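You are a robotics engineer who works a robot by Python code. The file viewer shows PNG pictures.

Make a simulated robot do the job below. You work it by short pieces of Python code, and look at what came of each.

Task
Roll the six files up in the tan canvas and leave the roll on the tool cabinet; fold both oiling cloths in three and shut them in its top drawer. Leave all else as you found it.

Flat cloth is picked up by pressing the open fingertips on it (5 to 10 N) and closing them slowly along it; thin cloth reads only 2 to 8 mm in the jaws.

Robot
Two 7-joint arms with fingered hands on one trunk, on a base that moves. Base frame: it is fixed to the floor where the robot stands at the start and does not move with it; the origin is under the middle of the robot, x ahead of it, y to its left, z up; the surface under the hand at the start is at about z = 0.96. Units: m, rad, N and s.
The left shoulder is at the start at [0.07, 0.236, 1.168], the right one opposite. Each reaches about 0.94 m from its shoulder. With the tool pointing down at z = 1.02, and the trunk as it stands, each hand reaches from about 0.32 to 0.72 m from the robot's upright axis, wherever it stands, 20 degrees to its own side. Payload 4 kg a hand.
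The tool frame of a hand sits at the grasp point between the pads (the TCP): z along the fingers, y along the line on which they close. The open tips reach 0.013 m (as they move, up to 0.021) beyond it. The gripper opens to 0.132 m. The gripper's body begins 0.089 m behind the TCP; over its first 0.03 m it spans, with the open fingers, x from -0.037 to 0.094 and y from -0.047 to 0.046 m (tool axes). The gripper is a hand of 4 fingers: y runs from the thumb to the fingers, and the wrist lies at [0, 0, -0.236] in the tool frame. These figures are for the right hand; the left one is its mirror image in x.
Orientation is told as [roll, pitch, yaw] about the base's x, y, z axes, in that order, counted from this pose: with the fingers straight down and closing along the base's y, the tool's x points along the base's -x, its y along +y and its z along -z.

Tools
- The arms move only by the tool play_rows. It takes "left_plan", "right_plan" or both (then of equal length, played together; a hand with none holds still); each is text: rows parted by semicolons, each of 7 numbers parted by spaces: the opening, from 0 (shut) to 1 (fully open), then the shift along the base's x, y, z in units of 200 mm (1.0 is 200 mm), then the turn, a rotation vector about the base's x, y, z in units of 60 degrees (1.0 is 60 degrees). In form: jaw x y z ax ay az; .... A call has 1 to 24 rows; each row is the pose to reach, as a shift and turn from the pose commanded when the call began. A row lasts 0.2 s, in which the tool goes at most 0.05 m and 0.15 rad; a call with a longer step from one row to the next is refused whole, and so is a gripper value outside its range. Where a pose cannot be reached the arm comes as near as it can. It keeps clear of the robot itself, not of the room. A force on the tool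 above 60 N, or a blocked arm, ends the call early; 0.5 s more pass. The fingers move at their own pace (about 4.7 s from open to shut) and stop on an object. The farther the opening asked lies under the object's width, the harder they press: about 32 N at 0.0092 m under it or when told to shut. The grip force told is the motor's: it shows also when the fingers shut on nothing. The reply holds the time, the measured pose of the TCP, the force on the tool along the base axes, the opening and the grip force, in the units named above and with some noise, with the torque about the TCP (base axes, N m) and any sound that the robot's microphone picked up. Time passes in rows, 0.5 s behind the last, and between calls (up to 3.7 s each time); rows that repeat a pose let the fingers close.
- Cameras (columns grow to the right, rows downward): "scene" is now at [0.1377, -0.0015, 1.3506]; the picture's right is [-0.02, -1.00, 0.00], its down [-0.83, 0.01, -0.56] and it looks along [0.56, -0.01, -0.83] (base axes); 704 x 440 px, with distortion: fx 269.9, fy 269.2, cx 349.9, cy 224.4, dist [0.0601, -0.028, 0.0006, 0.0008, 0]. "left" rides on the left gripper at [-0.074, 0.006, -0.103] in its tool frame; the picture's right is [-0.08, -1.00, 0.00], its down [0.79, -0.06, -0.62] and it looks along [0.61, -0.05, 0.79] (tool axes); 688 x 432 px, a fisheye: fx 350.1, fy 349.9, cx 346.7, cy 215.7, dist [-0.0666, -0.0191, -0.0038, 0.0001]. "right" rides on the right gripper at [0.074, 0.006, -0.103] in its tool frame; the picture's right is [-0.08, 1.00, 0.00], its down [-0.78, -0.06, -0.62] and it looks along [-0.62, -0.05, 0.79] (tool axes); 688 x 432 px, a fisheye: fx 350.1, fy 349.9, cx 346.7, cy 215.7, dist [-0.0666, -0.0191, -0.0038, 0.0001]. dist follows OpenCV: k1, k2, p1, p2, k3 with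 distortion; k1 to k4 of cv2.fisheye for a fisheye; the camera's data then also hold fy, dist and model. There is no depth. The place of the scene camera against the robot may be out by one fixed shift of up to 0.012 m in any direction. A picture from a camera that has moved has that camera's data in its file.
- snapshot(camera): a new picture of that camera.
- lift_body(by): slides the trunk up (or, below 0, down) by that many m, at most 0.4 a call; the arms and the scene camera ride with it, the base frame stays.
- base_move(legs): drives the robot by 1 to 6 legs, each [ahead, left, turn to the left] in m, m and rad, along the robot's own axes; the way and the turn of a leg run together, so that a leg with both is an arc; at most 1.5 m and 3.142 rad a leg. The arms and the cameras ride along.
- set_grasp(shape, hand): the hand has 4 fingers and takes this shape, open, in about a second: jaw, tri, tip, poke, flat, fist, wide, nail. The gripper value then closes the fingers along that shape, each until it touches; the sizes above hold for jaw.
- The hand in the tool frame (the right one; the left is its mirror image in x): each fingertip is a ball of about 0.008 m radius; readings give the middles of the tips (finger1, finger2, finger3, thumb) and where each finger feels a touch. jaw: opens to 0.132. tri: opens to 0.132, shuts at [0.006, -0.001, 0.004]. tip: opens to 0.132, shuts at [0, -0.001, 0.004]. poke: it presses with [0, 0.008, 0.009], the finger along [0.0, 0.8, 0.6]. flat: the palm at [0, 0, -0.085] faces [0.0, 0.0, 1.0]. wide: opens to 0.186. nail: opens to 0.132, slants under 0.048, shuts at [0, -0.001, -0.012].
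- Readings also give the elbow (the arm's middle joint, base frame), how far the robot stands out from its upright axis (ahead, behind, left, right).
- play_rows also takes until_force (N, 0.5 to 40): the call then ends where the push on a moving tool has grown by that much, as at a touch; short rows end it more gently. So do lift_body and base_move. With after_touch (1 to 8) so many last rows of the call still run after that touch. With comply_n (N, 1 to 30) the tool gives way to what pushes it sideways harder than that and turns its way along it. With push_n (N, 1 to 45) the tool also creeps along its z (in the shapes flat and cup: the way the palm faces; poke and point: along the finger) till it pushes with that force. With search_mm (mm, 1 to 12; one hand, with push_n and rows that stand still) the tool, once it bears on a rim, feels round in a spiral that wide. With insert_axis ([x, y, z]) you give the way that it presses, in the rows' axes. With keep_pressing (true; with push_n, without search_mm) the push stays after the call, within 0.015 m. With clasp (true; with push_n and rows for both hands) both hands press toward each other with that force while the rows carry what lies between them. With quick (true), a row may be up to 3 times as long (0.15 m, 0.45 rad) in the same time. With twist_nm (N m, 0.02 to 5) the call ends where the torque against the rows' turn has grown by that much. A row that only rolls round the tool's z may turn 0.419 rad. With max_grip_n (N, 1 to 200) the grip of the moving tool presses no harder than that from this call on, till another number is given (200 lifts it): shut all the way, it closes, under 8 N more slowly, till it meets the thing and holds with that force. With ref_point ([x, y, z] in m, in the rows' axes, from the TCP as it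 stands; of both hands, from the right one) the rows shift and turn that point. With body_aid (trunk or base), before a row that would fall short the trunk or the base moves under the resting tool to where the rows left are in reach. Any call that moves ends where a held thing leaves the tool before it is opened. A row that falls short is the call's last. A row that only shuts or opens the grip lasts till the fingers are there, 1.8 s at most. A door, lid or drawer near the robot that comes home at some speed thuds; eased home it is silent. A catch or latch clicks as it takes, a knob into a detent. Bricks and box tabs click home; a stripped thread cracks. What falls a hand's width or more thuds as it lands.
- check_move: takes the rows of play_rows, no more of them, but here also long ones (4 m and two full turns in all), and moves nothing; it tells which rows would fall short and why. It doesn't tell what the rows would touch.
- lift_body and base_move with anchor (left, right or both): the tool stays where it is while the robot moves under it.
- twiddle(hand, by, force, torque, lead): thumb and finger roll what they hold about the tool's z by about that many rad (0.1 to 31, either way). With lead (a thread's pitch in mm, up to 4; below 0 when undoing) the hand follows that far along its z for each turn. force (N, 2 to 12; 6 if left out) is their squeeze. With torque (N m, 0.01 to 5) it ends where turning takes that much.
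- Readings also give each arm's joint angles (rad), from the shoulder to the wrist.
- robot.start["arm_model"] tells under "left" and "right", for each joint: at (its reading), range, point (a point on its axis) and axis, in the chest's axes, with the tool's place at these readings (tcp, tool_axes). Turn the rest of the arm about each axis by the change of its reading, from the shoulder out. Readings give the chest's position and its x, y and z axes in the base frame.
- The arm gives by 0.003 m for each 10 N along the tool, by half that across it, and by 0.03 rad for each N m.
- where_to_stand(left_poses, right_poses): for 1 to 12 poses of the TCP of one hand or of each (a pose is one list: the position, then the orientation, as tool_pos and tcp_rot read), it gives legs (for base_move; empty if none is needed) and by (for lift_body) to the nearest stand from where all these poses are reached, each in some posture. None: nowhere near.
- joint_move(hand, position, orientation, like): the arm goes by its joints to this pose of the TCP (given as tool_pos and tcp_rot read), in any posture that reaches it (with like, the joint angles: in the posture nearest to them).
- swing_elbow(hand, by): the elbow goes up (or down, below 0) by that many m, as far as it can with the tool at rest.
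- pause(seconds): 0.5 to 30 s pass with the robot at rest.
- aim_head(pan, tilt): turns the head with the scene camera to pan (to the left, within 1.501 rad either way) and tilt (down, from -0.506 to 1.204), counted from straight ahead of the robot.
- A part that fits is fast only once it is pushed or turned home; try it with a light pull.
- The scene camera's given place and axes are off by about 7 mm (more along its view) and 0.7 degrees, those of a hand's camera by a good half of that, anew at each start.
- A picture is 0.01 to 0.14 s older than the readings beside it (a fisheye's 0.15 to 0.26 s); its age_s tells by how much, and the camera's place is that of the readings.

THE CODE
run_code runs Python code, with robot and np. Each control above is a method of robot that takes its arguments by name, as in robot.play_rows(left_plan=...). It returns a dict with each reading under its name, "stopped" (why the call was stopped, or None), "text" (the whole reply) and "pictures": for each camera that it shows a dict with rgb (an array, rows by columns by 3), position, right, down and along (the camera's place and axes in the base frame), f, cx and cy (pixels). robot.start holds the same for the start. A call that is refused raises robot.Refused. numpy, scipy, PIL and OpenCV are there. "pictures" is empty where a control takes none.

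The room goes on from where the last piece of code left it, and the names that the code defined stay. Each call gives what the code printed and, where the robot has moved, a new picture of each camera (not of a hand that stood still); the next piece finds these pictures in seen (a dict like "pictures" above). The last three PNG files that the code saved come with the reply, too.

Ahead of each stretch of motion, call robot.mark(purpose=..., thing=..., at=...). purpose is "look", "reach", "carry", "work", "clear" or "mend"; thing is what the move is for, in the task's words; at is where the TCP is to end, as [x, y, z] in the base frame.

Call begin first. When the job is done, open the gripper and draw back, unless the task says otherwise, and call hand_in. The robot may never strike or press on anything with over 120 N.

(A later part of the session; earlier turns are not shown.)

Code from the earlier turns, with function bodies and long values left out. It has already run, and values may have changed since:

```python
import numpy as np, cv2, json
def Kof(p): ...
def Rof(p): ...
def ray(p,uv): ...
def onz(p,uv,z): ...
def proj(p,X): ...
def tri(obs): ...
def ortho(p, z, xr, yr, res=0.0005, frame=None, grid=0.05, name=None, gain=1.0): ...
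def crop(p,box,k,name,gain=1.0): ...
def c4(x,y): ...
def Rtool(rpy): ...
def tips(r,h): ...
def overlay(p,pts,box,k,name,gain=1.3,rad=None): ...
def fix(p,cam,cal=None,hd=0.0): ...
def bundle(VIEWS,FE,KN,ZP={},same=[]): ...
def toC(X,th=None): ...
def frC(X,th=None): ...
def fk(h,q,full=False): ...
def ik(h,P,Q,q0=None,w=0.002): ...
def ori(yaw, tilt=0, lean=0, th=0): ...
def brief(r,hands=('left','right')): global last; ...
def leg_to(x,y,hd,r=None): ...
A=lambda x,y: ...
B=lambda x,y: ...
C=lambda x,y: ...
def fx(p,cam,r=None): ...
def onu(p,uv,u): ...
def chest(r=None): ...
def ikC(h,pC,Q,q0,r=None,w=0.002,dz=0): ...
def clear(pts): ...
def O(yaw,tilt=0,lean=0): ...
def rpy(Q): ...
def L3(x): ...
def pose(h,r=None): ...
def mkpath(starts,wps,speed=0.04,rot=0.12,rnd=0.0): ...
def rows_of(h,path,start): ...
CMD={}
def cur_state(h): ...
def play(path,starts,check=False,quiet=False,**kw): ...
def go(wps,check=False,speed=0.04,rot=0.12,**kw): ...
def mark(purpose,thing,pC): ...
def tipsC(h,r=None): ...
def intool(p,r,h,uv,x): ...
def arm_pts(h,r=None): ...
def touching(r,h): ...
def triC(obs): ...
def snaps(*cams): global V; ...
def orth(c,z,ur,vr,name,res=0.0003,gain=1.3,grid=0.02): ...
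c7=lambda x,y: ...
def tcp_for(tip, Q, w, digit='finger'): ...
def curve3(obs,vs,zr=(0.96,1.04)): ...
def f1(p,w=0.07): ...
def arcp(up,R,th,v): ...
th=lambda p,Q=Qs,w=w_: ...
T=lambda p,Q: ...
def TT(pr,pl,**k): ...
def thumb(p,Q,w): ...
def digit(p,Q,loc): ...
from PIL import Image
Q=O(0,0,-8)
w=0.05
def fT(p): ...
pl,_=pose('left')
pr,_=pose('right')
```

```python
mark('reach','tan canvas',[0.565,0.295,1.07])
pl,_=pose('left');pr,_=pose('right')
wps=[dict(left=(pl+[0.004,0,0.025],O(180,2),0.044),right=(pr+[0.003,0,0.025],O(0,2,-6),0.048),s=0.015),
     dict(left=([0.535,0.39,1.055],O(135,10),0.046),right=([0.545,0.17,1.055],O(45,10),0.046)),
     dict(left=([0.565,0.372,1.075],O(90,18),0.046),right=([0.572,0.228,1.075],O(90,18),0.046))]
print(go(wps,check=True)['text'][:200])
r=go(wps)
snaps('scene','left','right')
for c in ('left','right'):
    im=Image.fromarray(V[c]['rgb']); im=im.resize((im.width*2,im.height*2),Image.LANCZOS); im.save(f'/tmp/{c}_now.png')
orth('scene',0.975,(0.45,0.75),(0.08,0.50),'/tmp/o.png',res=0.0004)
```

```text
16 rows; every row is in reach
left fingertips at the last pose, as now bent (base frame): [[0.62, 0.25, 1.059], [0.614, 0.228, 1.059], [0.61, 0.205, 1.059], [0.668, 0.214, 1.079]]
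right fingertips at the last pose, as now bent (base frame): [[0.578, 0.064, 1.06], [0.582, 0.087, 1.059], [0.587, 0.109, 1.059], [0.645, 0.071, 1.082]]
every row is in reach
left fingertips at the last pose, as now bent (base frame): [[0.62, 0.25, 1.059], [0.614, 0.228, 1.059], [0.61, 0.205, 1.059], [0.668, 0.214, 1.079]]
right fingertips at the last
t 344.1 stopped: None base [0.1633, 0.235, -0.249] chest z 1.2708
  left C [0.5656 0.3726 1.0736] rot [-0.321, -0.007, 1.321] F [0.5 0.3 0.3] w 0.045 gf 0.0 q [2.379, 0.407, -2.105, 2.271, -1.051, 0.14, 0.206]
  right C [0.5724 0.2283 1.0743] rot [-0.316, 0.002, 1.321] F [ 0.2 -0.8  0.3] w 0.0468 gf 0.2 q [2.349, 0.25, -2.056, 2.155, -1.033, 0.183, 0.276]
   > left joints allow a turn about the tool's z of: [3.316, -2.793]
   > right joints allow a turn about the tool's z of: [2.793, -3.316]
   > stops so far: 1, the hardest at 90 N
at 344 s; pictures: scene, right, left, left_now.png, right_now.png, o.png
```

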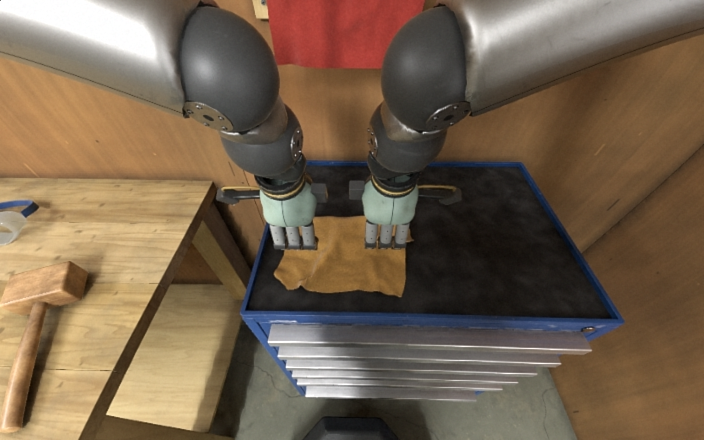

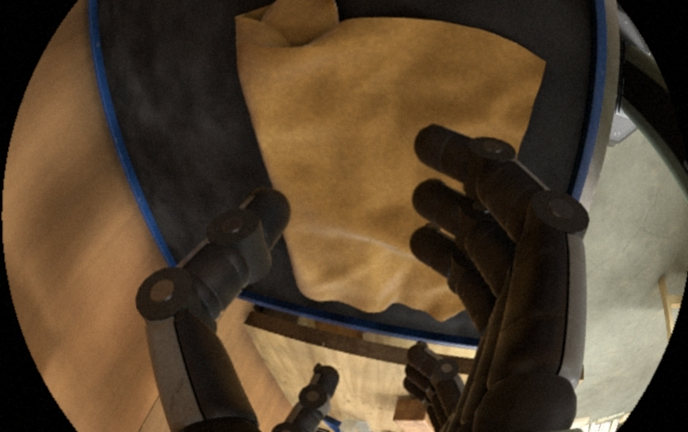

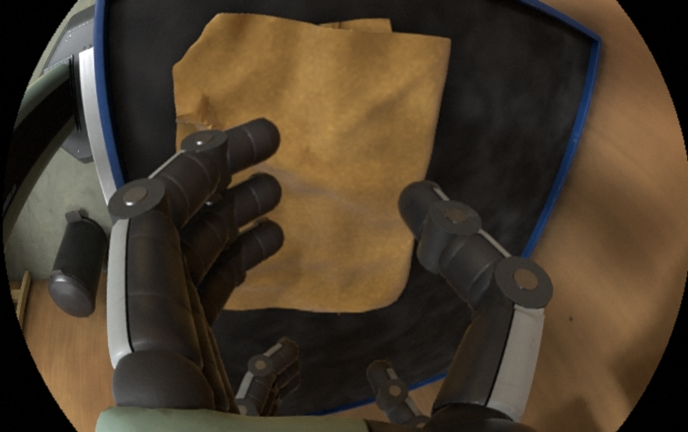

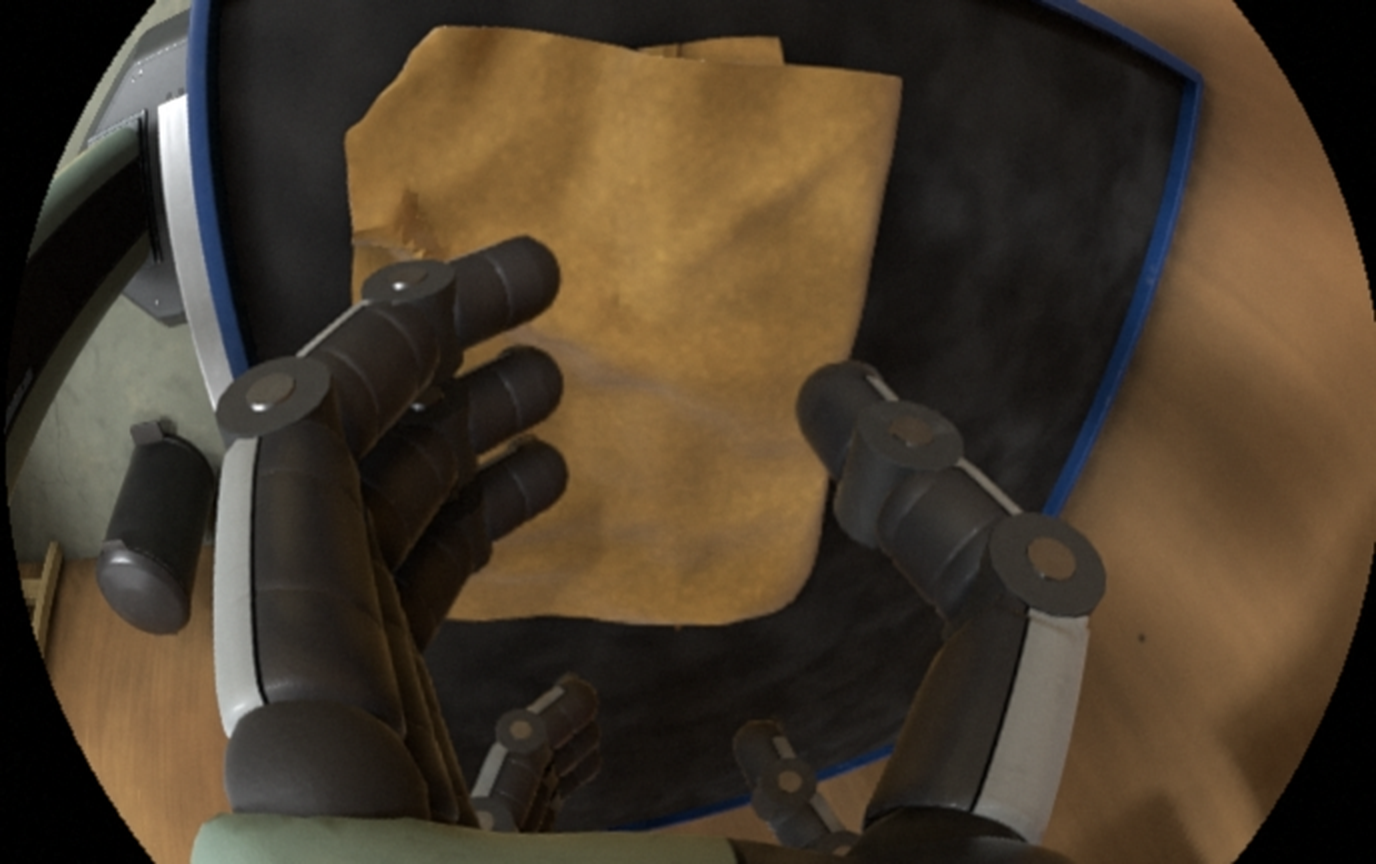

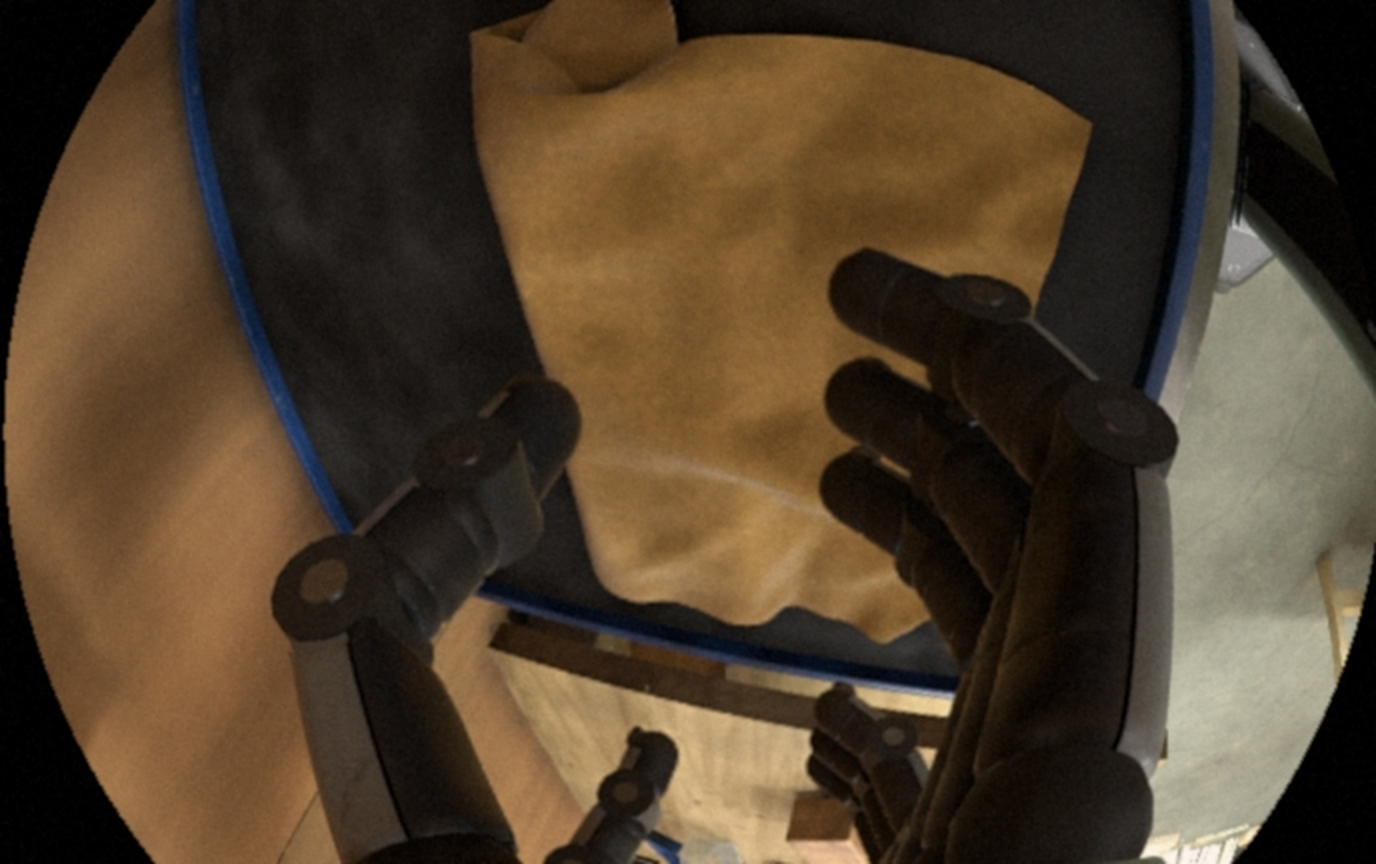

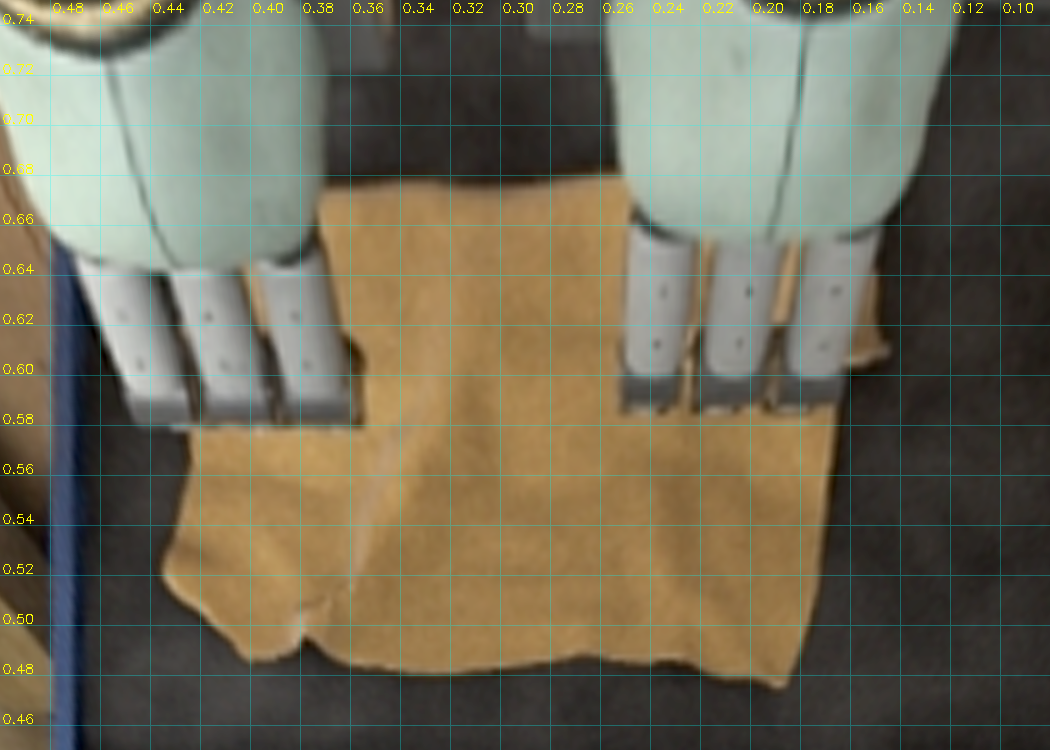

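```python
orth('right',0.975,(0.45,0.74),(0.11,0.45),'/tmp/or.png',res=0.0003,gain=1.4)
orth('left',0.975,(0.45,0.74),(0.13,0.47),'/tmp/ol.png',res=0.0003,gain=1.4)
# dense height by plane sweep between the two hand cameras
from scipy.ndimage import gaussian_filter, uniform_filter, map_coordinates
```

```text
at 344 s; pictures: or.png, ol.png
```

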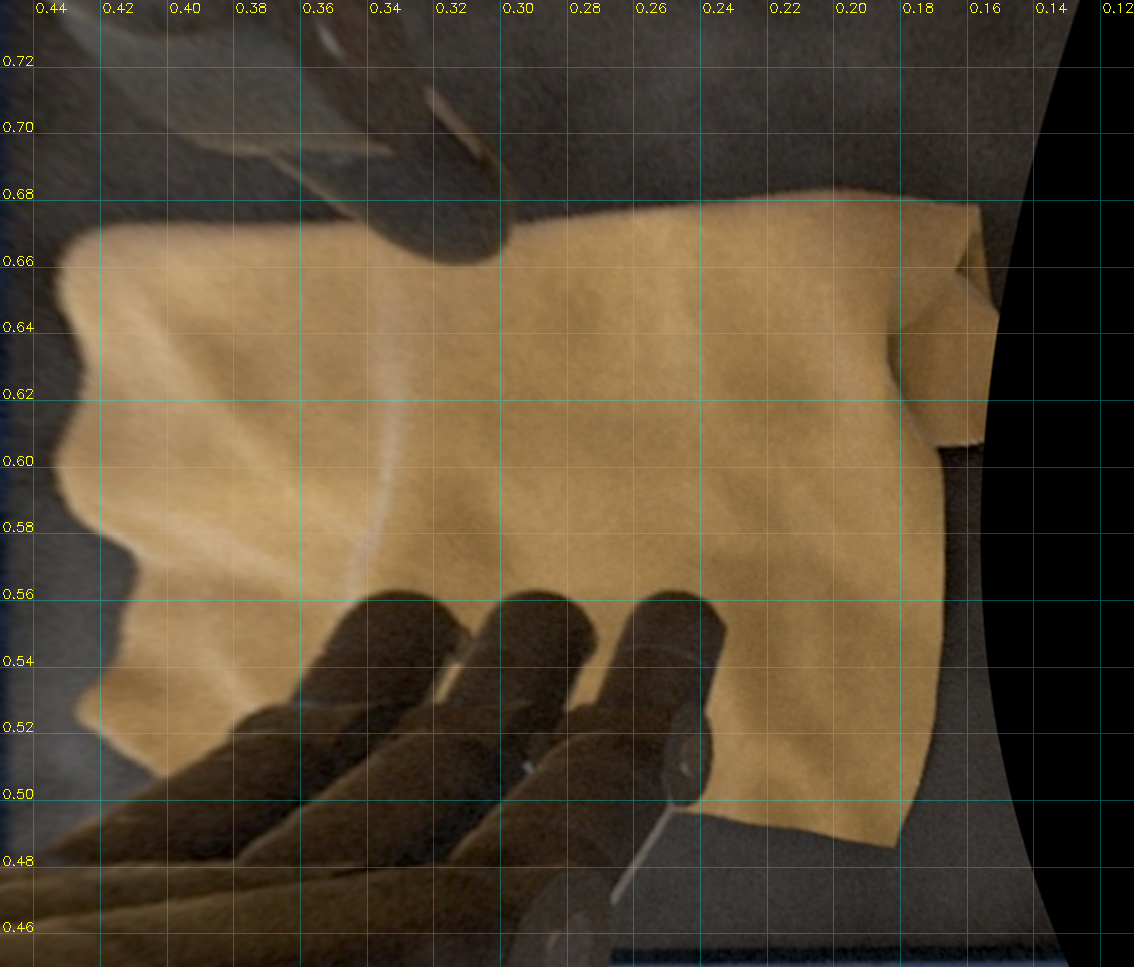

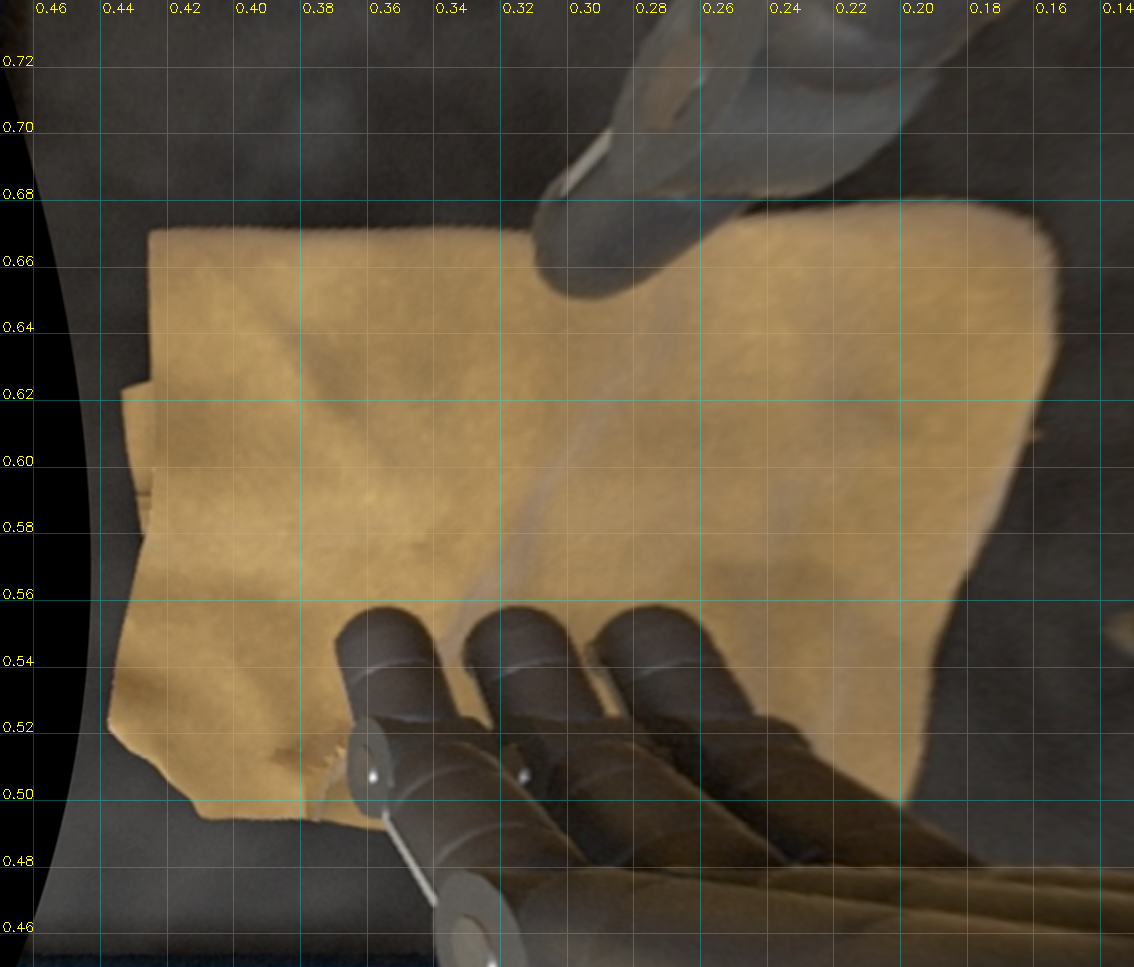

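```python
def warp(p,U,Vv,z):
    X=frC(np.c_[U.ravel(),Vv.ravel(),np.full(U.size,z)])
    uv=proj(p,X); g=p['rgb'].astype(float)
    out=np.stack([map_coordinates(g[...,k],[uv[:,1],uv[:,0]],order=1,cval=0) for k in range(3)],-1)
    return out.reshape(U.shape+(3,))
us=np.arange(0.70,0.47,-0.001); vs=np.arange(0.45,0.14,-0.001)
U,Vv=np.meshgrid(us,vs,indexing='ij')
zs=np.arange(0.955,1.015,0.001); S=[]
def feat(im):
    m=((im[...,0]>85)&(im[...,0]>1.35*im[...,2])).astype(float)
    g=np.log(im[...,:2].sum(-1)+5)
    a=gaussian_filter(g*m,0.9)/np.maximum(gaussian_filter(m,0.9),1e-3); b=gaussian_filter(g*m,3.5)/np.maximum(gaussian_filter(m,3.5),1e-3)
    m2=(gaussian_filter(m,1.5)>0.95)
    return (a-b)*m2
for z in zs:
    a=feat(warp(V['left'],U,Vv,z)); b=feat(warp(V['right'],U,Vv,z))
    f=lambda x:gaussian_filter(x,(3,12))
    S.append(f(a*b)/np.sqrt(f(a*a)*f(b*b)+1e-12))
S=np.array(S); Z=zs[S.argmax(0)]; Cc=S.max(0)
for v in (0.39,0.365,0.34,0.30,0.26,0.235,0.21):
    j=np.argmin(abs(vs-v))
    print(v,' '.join(f"{us[i]:.3f}:{(Z[i,j]-0.96)*1000:.0f}({Cc[i,j]:.1f})" for i in range(len(us)-1,0,-1) if i%8==0 and 0.55<us[i]<0.685))
```

```text
0.39 0.556:1(0.8) 0.564:0(0.9) 0.572:2(0.7) 0.580:41(0.4) 0.588:18(0.5) 0.596:19(0.6) 0.604:20(0.7) 0.612:20(0.5) 0.620:21(0.6) 0.628:22(0.7) 0.636:22(0.8) 0.644:21(0.7) 0.652:21(0.7) 0.660:21(0.6) 0.668:11(0.4) 0.676:-2(0.4) 0.684:-5(0.3)
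0.365 0.556:3(0.7) 0.564:4(0.6) 0.572:5(0.6) 0.580:50(0.6) 0.588:17(0.7) 0.596:19(0.8) 0.604:19(0.8) 0.612:20(0.7) 0.620:20(0.8) 0.628:20(0.7) 0.636:21(0.7) 0.644:21(0.7) 0.652:22(0.7) 0.660:18(0.7) 0.668:11(0.6) 0.676:-3(0.7) 0.684:-3(0.1)
0.34 0.556:20(0.3) 0.564:20(0.5) 0.572:20(0.4) 0.580:3(0.2) 0.588:24(0.6) 0.596:19(0.4) 0.604:19(0.5) 0.612:18(0.4) 0.620:19(0.6) 0.628:20(0.7) 0.636:54(0.6) 0.644:44(0.6) 0.652:23(0.6) 0.660:17(0.6) 0.668:4(0.5) 0.676:-3(0.6) 0.684:-3(0.1)
0.3 0.556:29(0.3) 0.564:21(0.5) 0.572:8(0.6) 0.580:10(0.5) 0.588:13(0.4) 0.596:0(0.2) 0.604:6(0.5) 0.612:14(0.4) 0.620:27(0.3) 0.628:43(0.3) 0.636:25(0.4) 0.644:24(0.3) 0.652:29(0.3) 0.660:35(0.4) 0.668:2(0.5) 0.676:-5(0.4) 0.684:-5(0.1)
0.26 0.556:27(0.2) 0.564:0(0.5) 0.572:1(0.6) 0.580:2(0.3) 0.588:28(0.3) 0.596:14(0.4) 0.604:23(0.3) 0.612:16(0.7) 0.620:16(0.4) 0.628:7(0.3) 0.636:19(0.5) 0.644:46(0.5) 0.652:37(0.7) 0.660:30(0.6) 0.668:18(0.4) 0.676:11(0.2) 0.684:-5(0.1)
0.235 0.556:54(0.4) 0.564:0(0.4) 0.572:0(0.7) 0.580:1(0.6) 0.588:8(0.4) 0.596:11(0.5) 0.604:54(0.2) 0.612:20(0.4) 0.620:19(0.4) 0.628:54(0.3) 0.636:20(0.4) 0.644:50(0.5) 0.652:39(0.5) 0.660:24(0.6) 0.668:18(0.6) 0.676:8(0.5) 0.684:-5(0.4)
0.21 0.556:-1(0.5) 0.564:1(0.3) 0.572:-1(0.6) 0.580:0(0.4) 0.588:8(0.3) 0.596:9(0.4) 0.604:12(0.3) 0.612:14(0.3) 0.620:13(0.5) 0.628:11(0.3) 0.636:51(0.2) 0.644:-5(0.2) 0.652:38(0.5) 0.660:30(0.5) 0.668:12(0.5) 0.676:7(0.4) 0.684:-5(0.3)
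at 344 s; pictures: none, as the robot has not moved
```

```python
import linecache
ks=[k for k in linecache.cache if not k.startswith('/usr') and 'site-packages' not in k]
print(len(ks),ks[-5:])
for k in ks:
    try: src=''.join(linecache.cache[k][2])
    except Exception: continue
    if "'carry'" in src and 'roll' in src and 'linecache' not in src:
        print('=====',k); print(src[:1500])
```

```text
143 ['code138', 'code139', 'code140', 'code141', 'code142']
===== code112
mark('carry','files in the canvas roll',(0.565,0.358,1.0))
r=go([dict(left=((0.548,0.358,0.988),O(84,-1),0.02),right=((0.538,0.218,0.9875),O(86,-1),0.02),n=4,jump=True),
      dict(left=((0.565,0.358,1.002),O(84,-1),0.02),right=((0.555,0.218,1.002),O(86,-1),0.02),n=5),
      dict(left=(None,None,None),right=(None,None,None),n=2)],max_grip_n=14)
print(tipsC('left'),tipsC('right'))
at 344 s; pictures: none, as the robot has not moved
```

```python
Ql=O(90,0);Qr=O(95,0)
mark('reach','files in the canvas roll',(0.63,0.298,0.976))
r=go([dict(left=((0.615,0.369,1.035),O(90,4),0.085),right=((0.626,0.229,1.035),O(94,4),0.083),n=7),
      dict(left=((0.625,0.368,1.0),Ql,0.108),right=((0.638,0.229,1.0),Qr,0.102),n=5)],quiet=True)
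snaps('left','right')
print(tipsC('left'),tipsC('right'))
```

```text
[[0.5687 0.3909 0.9919]
 [0.5693 0.3674 0.9926]
 [0.5685 0.3448 0.992 ]
 [0.682  0.3683 0.9952]] [[0.585  0.2001 0.9941]
 [0.5825 0.2241 0.9928]
 [0.5808 0.2465 0.994 ]
 [0.6961 0.2335 0.9953]]
at 347 s; pictures: scene, right, left
```

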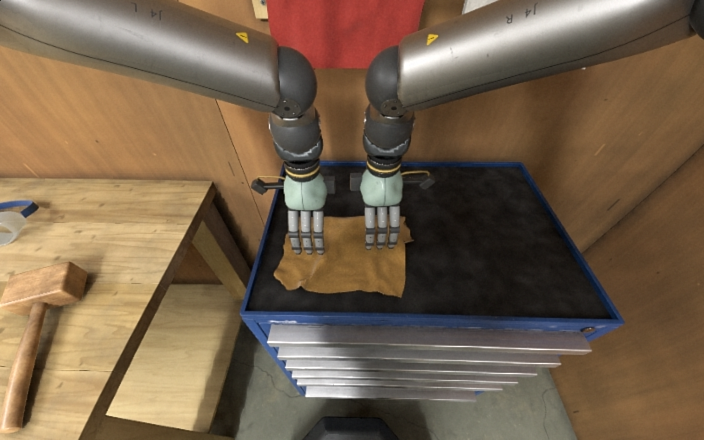

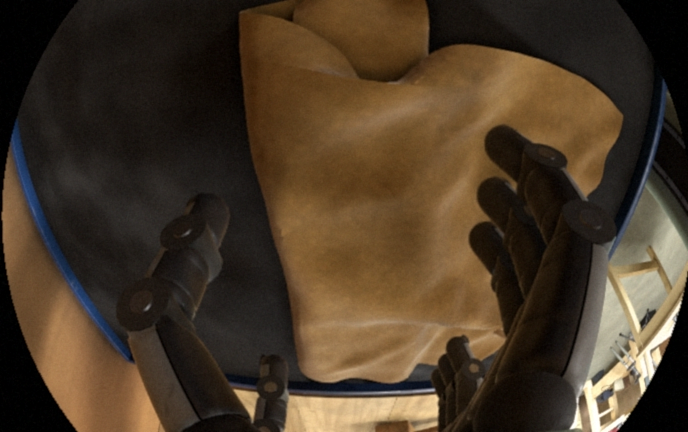

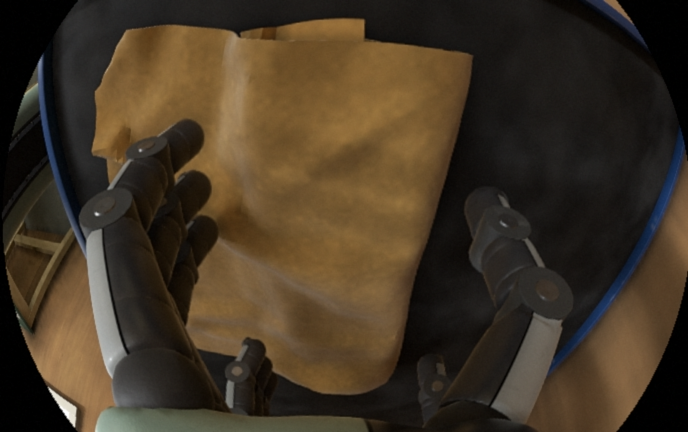

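```python
print(last['left_grip_width'],last['right_grip_width'])
r=go([dict(left=((0.625,0.368,0.9755),Ql,0.108),right=((0.638,0.229,0.9755),Qr,0.102),n=3)],until_force=5)
CMD.clear()
print(tipsC('left'),tipsC('right'))
```

```text
0.0899 0.0905
t 348.8 stopped: None base [0.1633, 0.235, -0.249] chest z 1.2703
  left C [0.6251 0.3687 0.9741] rot [-0.005, -0.003, 1.322] F [ 0.3 -0.2  0.6] w 0.106 gf 0.1 q [2.063, 0.305, -2.206, 1.785, -1.016, 0.351, -0.141]
  right C [0.6378 0.2289 0.9746] rot [-0.005, 0.0, 1.41] F [-0.2 -0.7  0.3] w 0.1004 gf 0.1 q [2.072, 0.141, -2.236, 1.67, -0.941, 0.428, -0.157]
   > left joints allow a turn about the tool's z of: [2.967, -3.316]
   > right joints allow a turn about the tool's z of: [3.316, -2.967]
   > stops so far: 1, the hardest at 90 N
[[0.5639 0.3916 0.9693]
 [0.564  0.369  0.9692]
 [0.5646 0.3463 0.9688]
 [0.6883 0.3684 0.9702]] [[0.5827 0.2005 0.9691]
 [0.5805 0.2239 0.9691]
 [0.5764 0.2466 0.9701]
 [0.6974 0.2341 0.972 ]]
at 349 s; pictures: scene, right, left
```

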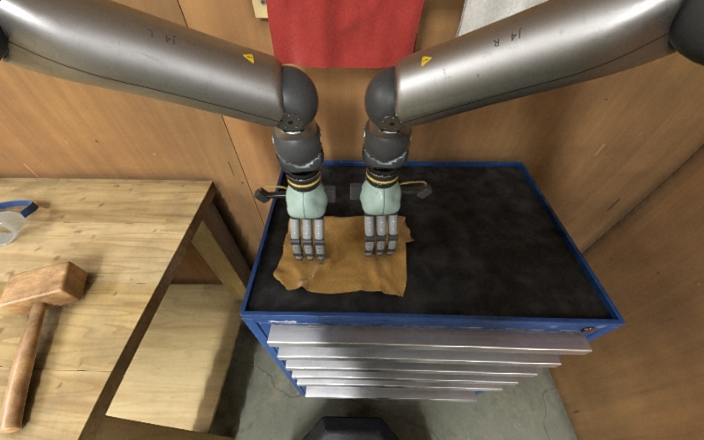

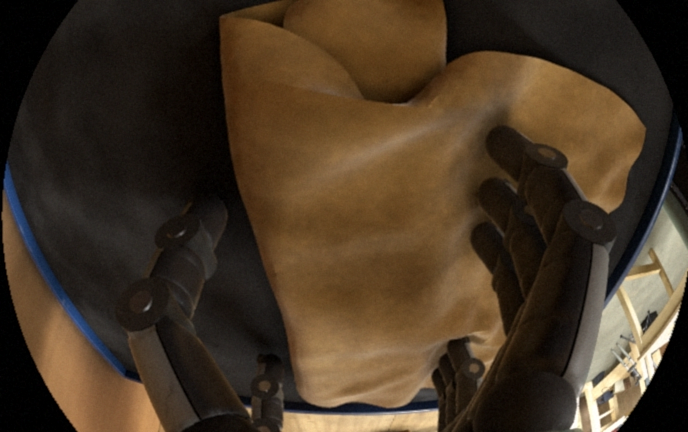

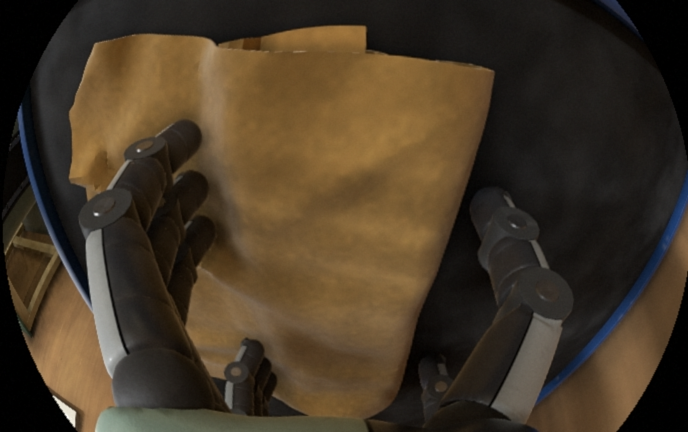

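```python
mark('work','files in the canvas roll',(0.63,0.298,0.975))
Ql=O(90,-1);Qr=O(94,-2)
r=go([dict(left=((0.625,0.368,0.9745),Ql,0.06),right=((0.638,0.229,0.9742),Qr,0.055),n=9),
      dict(left=(None,None,0),right=(None,None,0),n=6,jump=True)],max_grip_n=15)
print(tipsC('left'),tipsC('right'))
```

```text
t 354.6 stopped: None base [0.1633, 0.235, -0.249] chest z 1.2703
  left C [0.6248 0.3684 0.9746] rot [0.017, -0.002, 1.323] F [0.9 1.  1.1] w 0.0639 gf 15.0 q [2.058, 0.3, -2.206, 1.765, -1.021, 0.38, -0.154]
  right C [0.6388 0.2286 0.9752] rot [0.033, -0.003, 1.389] F [-0.3 -1.9  2.4] w 0.0577 gf 15.0 q [2.059, 0.133, -2.238, 1.627, -0.953, 0.483, -0.168]
   > left_mean force: [1.31, 0.51, 0.95]
   > left_touch: [-, -, -, [0.0006, -0.0464, 0.001]]
   > right_mean force: [-0.54, -1.54, 2.51]
   > right_touch: [-, -, -, [-0.0003, -0.0442, 0.0029]]
   > left joints allow a turn about the tool's z of: [2.967, -3.316]
   > right joints allow a turn about the tool's z of: [3.316, -2.967]
   > stops so far: 1, the hardest at 90 N
[[0.5908 0.3913 0.969 ]
 [0.5932 0.3683 0.9699]
 [0.5942 0.3458 0.9699]
 [0.6801 0.3685 0.9701]] [[0.6123 0.2038 0.9703]
 [0.6109 0.2264 0.9704]
 [0.6098 0.2498 0.9705]
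 [0.6914 0.2321 0.9708]]
at 355 s; pictures: scene, right, left
```

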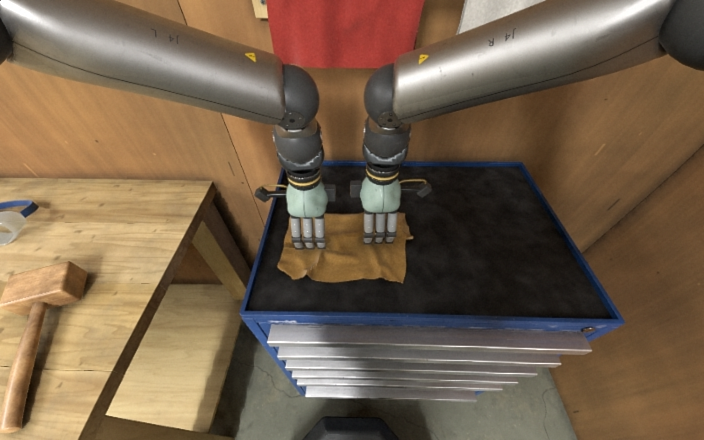

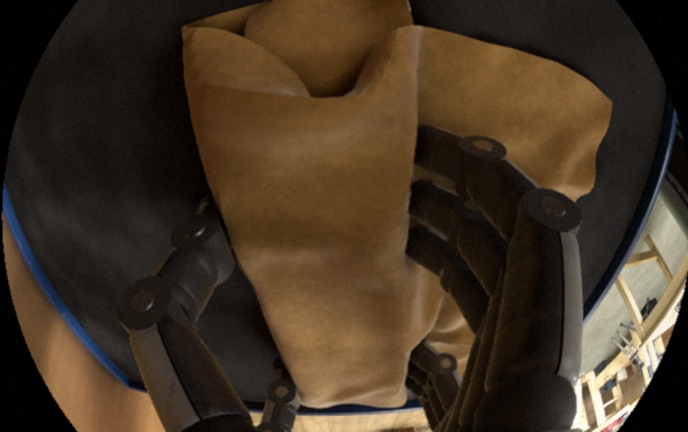

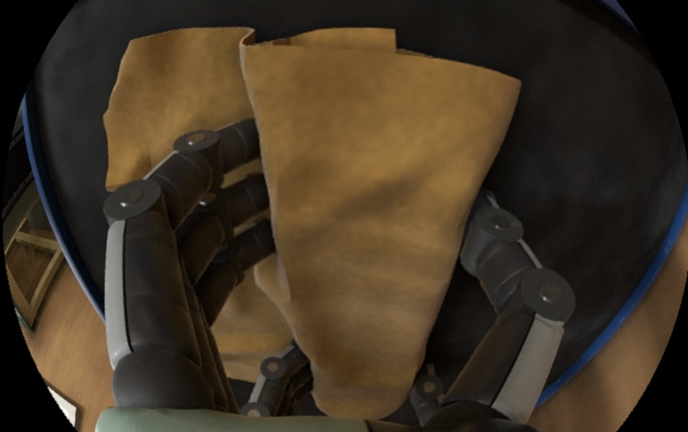

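```python
mark('carry','files in the canvas roll',(0.64,0.298,1.0))
r=go([dict(left=((0.627,0.368,0.987),Ql,0),right=((0.639,0.229,0.987),Qr,0),n=6),
      dict(left=((0.636,0.368,1.002),Ql,0),right=((0.647,0.229,1.002),Qr,0),n=5),
      dict(left=(None,None,0),right=(None,None,0),n=2)],max_grip_n=15)
print(tipsC('left'),tipsC('right'))
```

```text
t 357.9 stopped: None base [0.1633, 0.235, -0.249] chest z 1.2707
  left C [0.6365 0.3672 1.0059] rot [0.013, 0.0, 1.314] F [-0.1  0.2  9.1] w 0.0295 gf 5.1 q [2.103, 0.297, -2.19, 1.724, -1.054, 0.445, -0.195]
  right C [0.6478 0.2292 1.0032] rot [0.031, -0.003, 1.387] F [ 1.9 -0.5  4.5] w 0.0192 gf 15.0 q [2.11, 0.12, -2.241, 1.592, -0.965, 0.552, -0.187]
   > left_mean force: [-1.03, 0.39, 6.53]
   > left_touch: [-, -, -, [0.0001, -0.0213, 0.008]]
   > right_mean force: [1.05, -1.0, 2.03]
   > left joints allow a turn about the tool's z of: [2.967, -3.316]
   > right joints allow a turn about the tool's z of: [3.316, -2.967]
   > stops so far: 1, the hardest at 90 N
[[0.6265 0.3908 1.0031]
 [0.6277 0.3673 1.0035]
 [0.6173 0.3448 1.0013]
 [0.6634 0.3675 1.0045]] [[0.6447 0.2062 0.9998]
 [0.6442 0.229  1.0004]
 [0.6432 0.2515 1.0014]
 [0.6704 0.231  1.002 ]]
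at 358 s; pictures: scene, right, left
```

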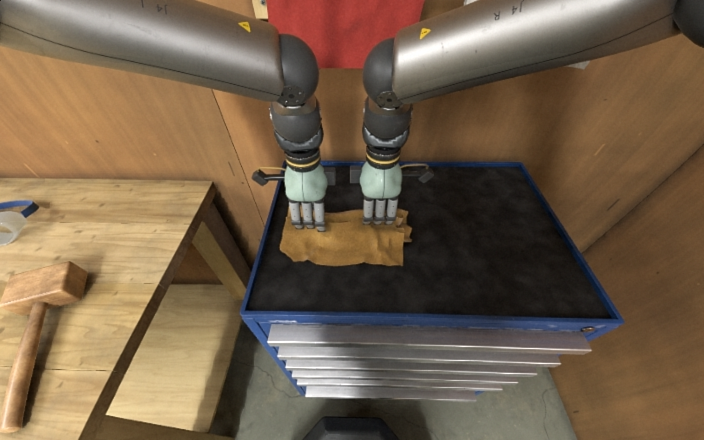

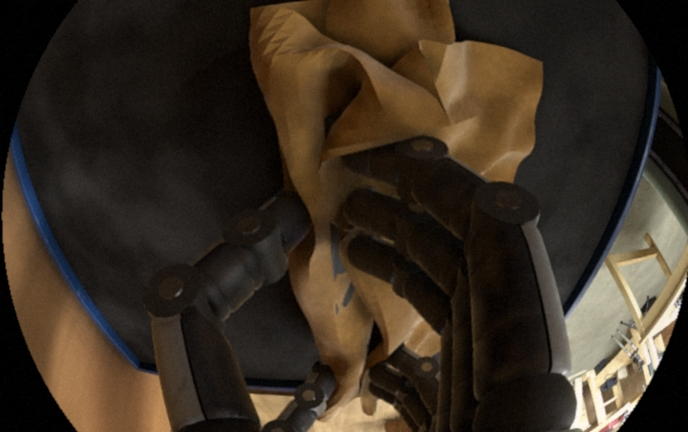

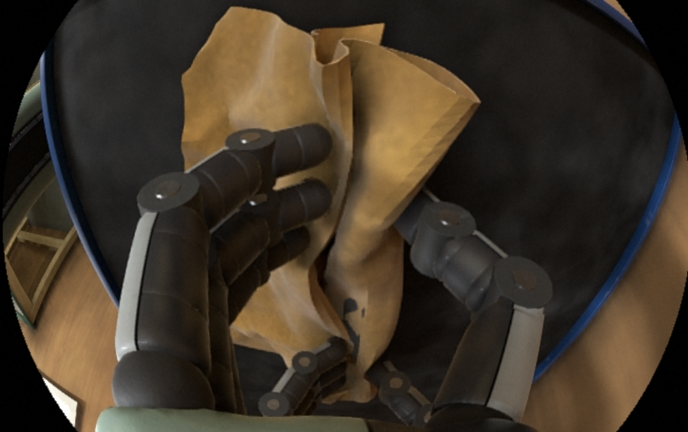

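```python
snaps('left','right','scene')
crop(V['left'],(160,0,520,420),3,'/tmp/c_l.png',1.4)
crop(V['right'],(200,0,560,420),3,'/tmp/c_r.png',1.5)
crop(V['scene'],(260,185,440,285),8,'/tmp/sc.png',1.2)
r=robot.snapshot(camera='left')
print([k for k in r.keys()])
```

```text
['stopped', 'text', 'taken', 'pictures']
at 359 s; pictures: c_l.png, c_r.png, sc.png
```

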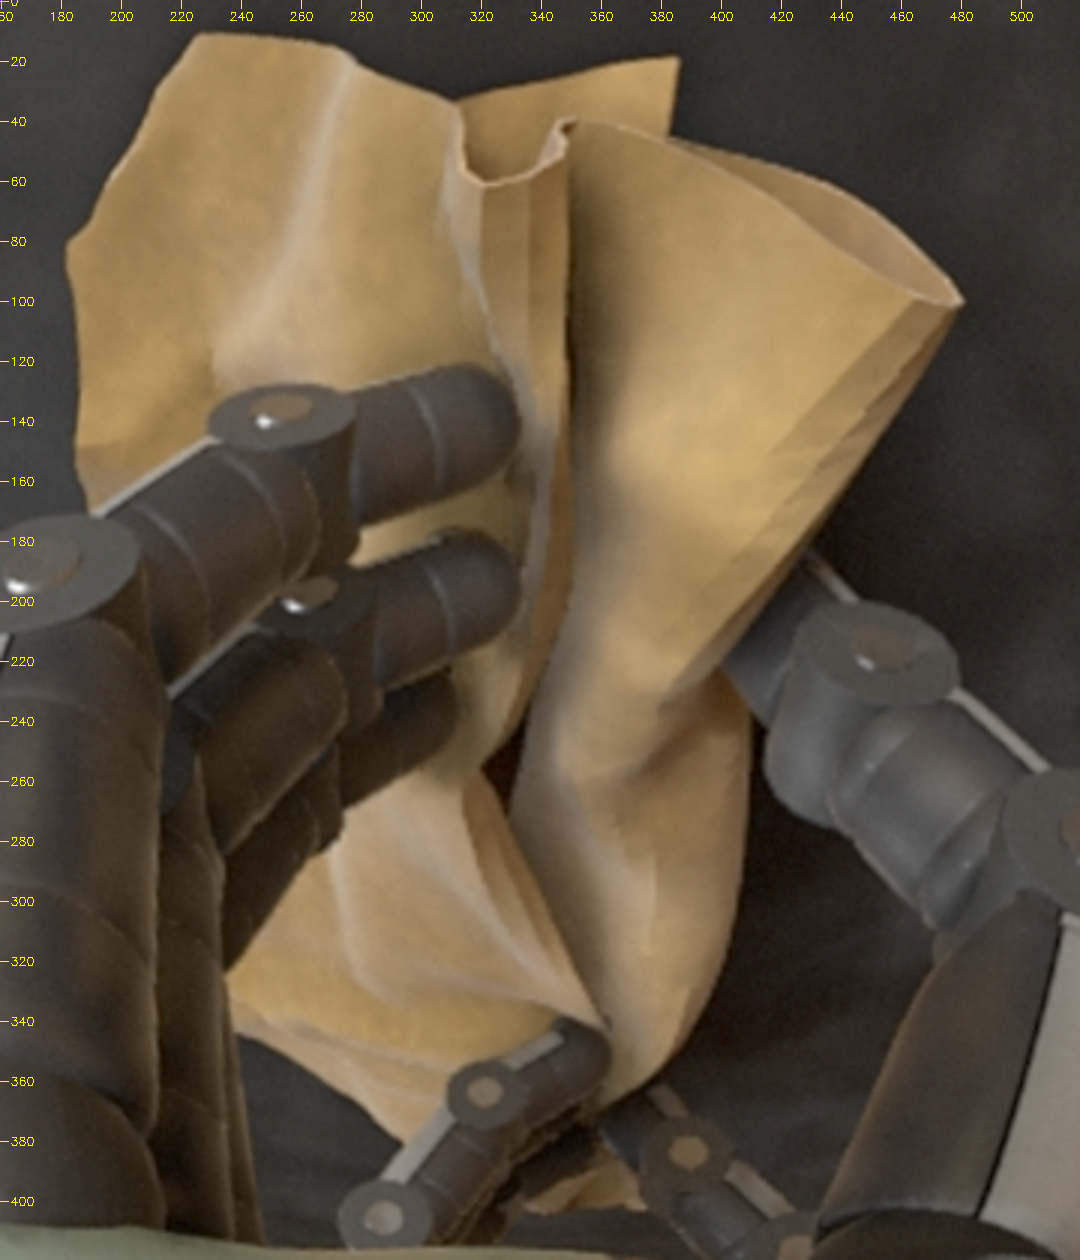

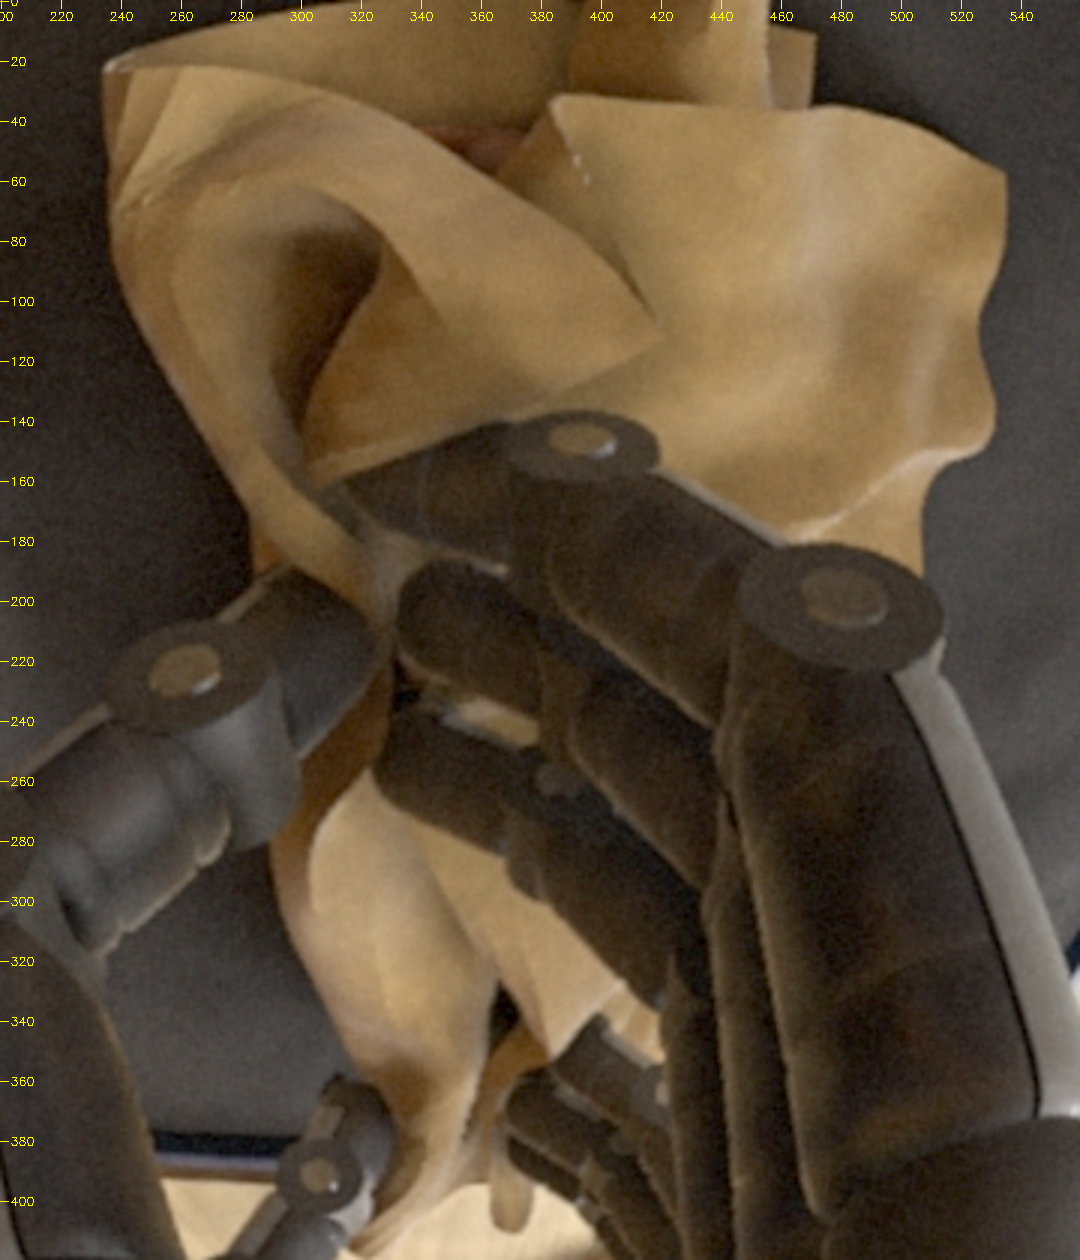

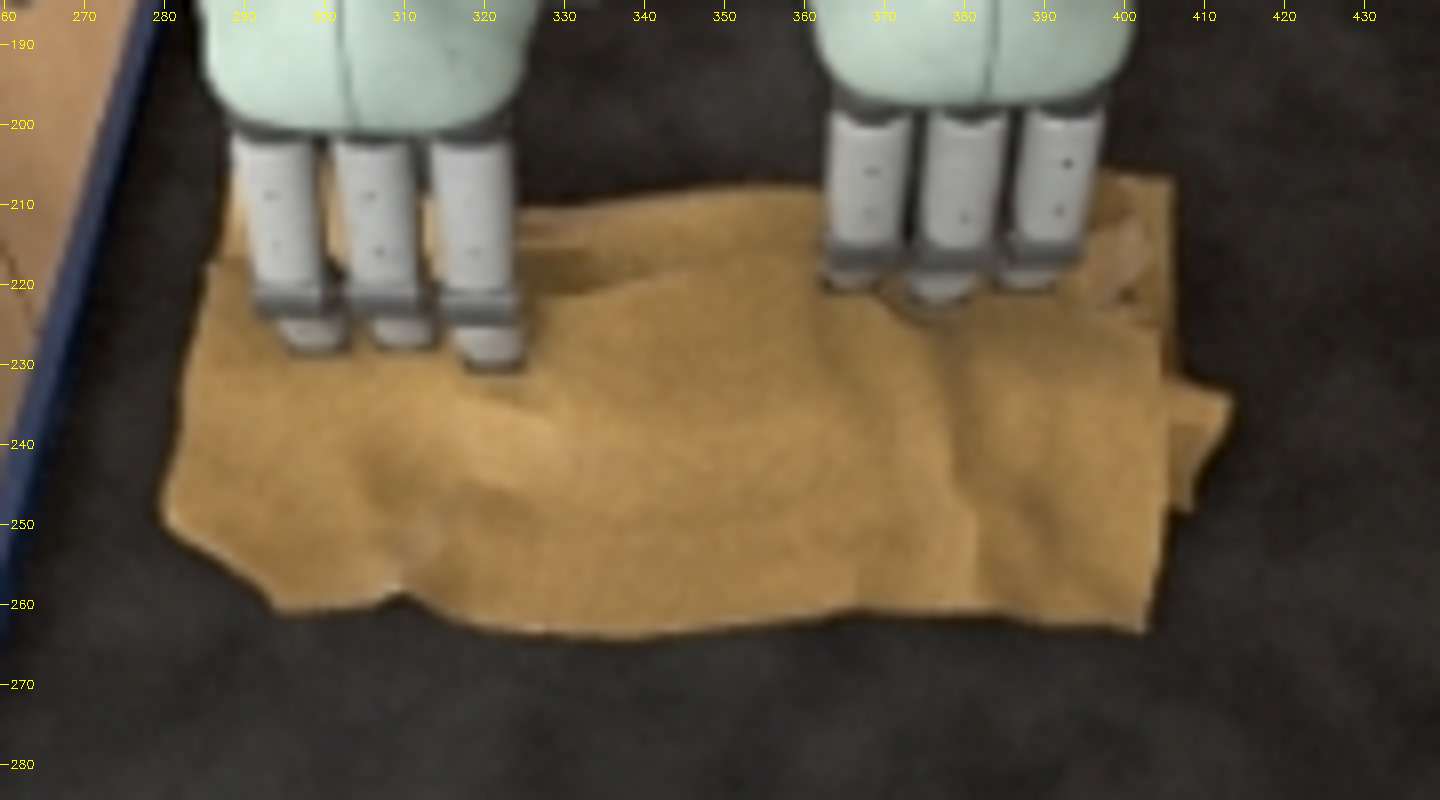

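```python
V0={k:V[k] for k in V}
r=go([dict(left=((0.640,0.368,1.014),Ql,0),right=((0.649,0.229,1.008),Qr,0),n=6),
      dict(left=((0.645,0.368,1.024),Ql,0),right=((0.652,0.229,1.022),Qr,0),n=4),
      dict(left=(None,None,0),right=(None,None,0),n=2)],max_grip_n=15)
snaps('left','right','scene')
crop(V['left'],(160,0,520,420),3,'/tmp/c_l.png',1.4)
crop(V['right'],(200,0,560,420),3,'/tmp/c_r.png',1.5)
crop(V['scene'],(260,185,440,285),8,'/tmp/sc.png',1.2)
```

```text
t 360.1 stopped: stopped in row 4 (left hand): the held thing left the tool; the commanded pose is now the measured one base [0.1632, 0.235, -0.249] chest z 1.2704
  left C [0.6379 0.3679 1.0095] rot [0.015, 0.0, 1.318] F [0.1 0.1 0.2] w 0.0198 gf 0.1 q [2.11, 0.295, -2.189, 1.717, -1.061, 0.457, -0.201]
  right C [0.6481 0.229  1.0064] rot [0.035, -0.002, 1.389] F [ 0.1 -0.5 -0.1] w 0.0037 gf 14.7 q [2.115, 0.122, -2.239, 1.592, -0.97, 0.56, -0.19]
   > left joints allow a turn about the tool's z of: [2.967, -3.316]
   > right joints allow a turn about the tool's z of: [3.316, -2.967]
   > stops so far: 1, the hardest at 90 N
   > stopped in row 4 (left hand): the held thing left the tool; the commanded pose is now the measured one
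at 361 s; pictures: scene, right, left, c_l.png, c_r.png, sc.png
```

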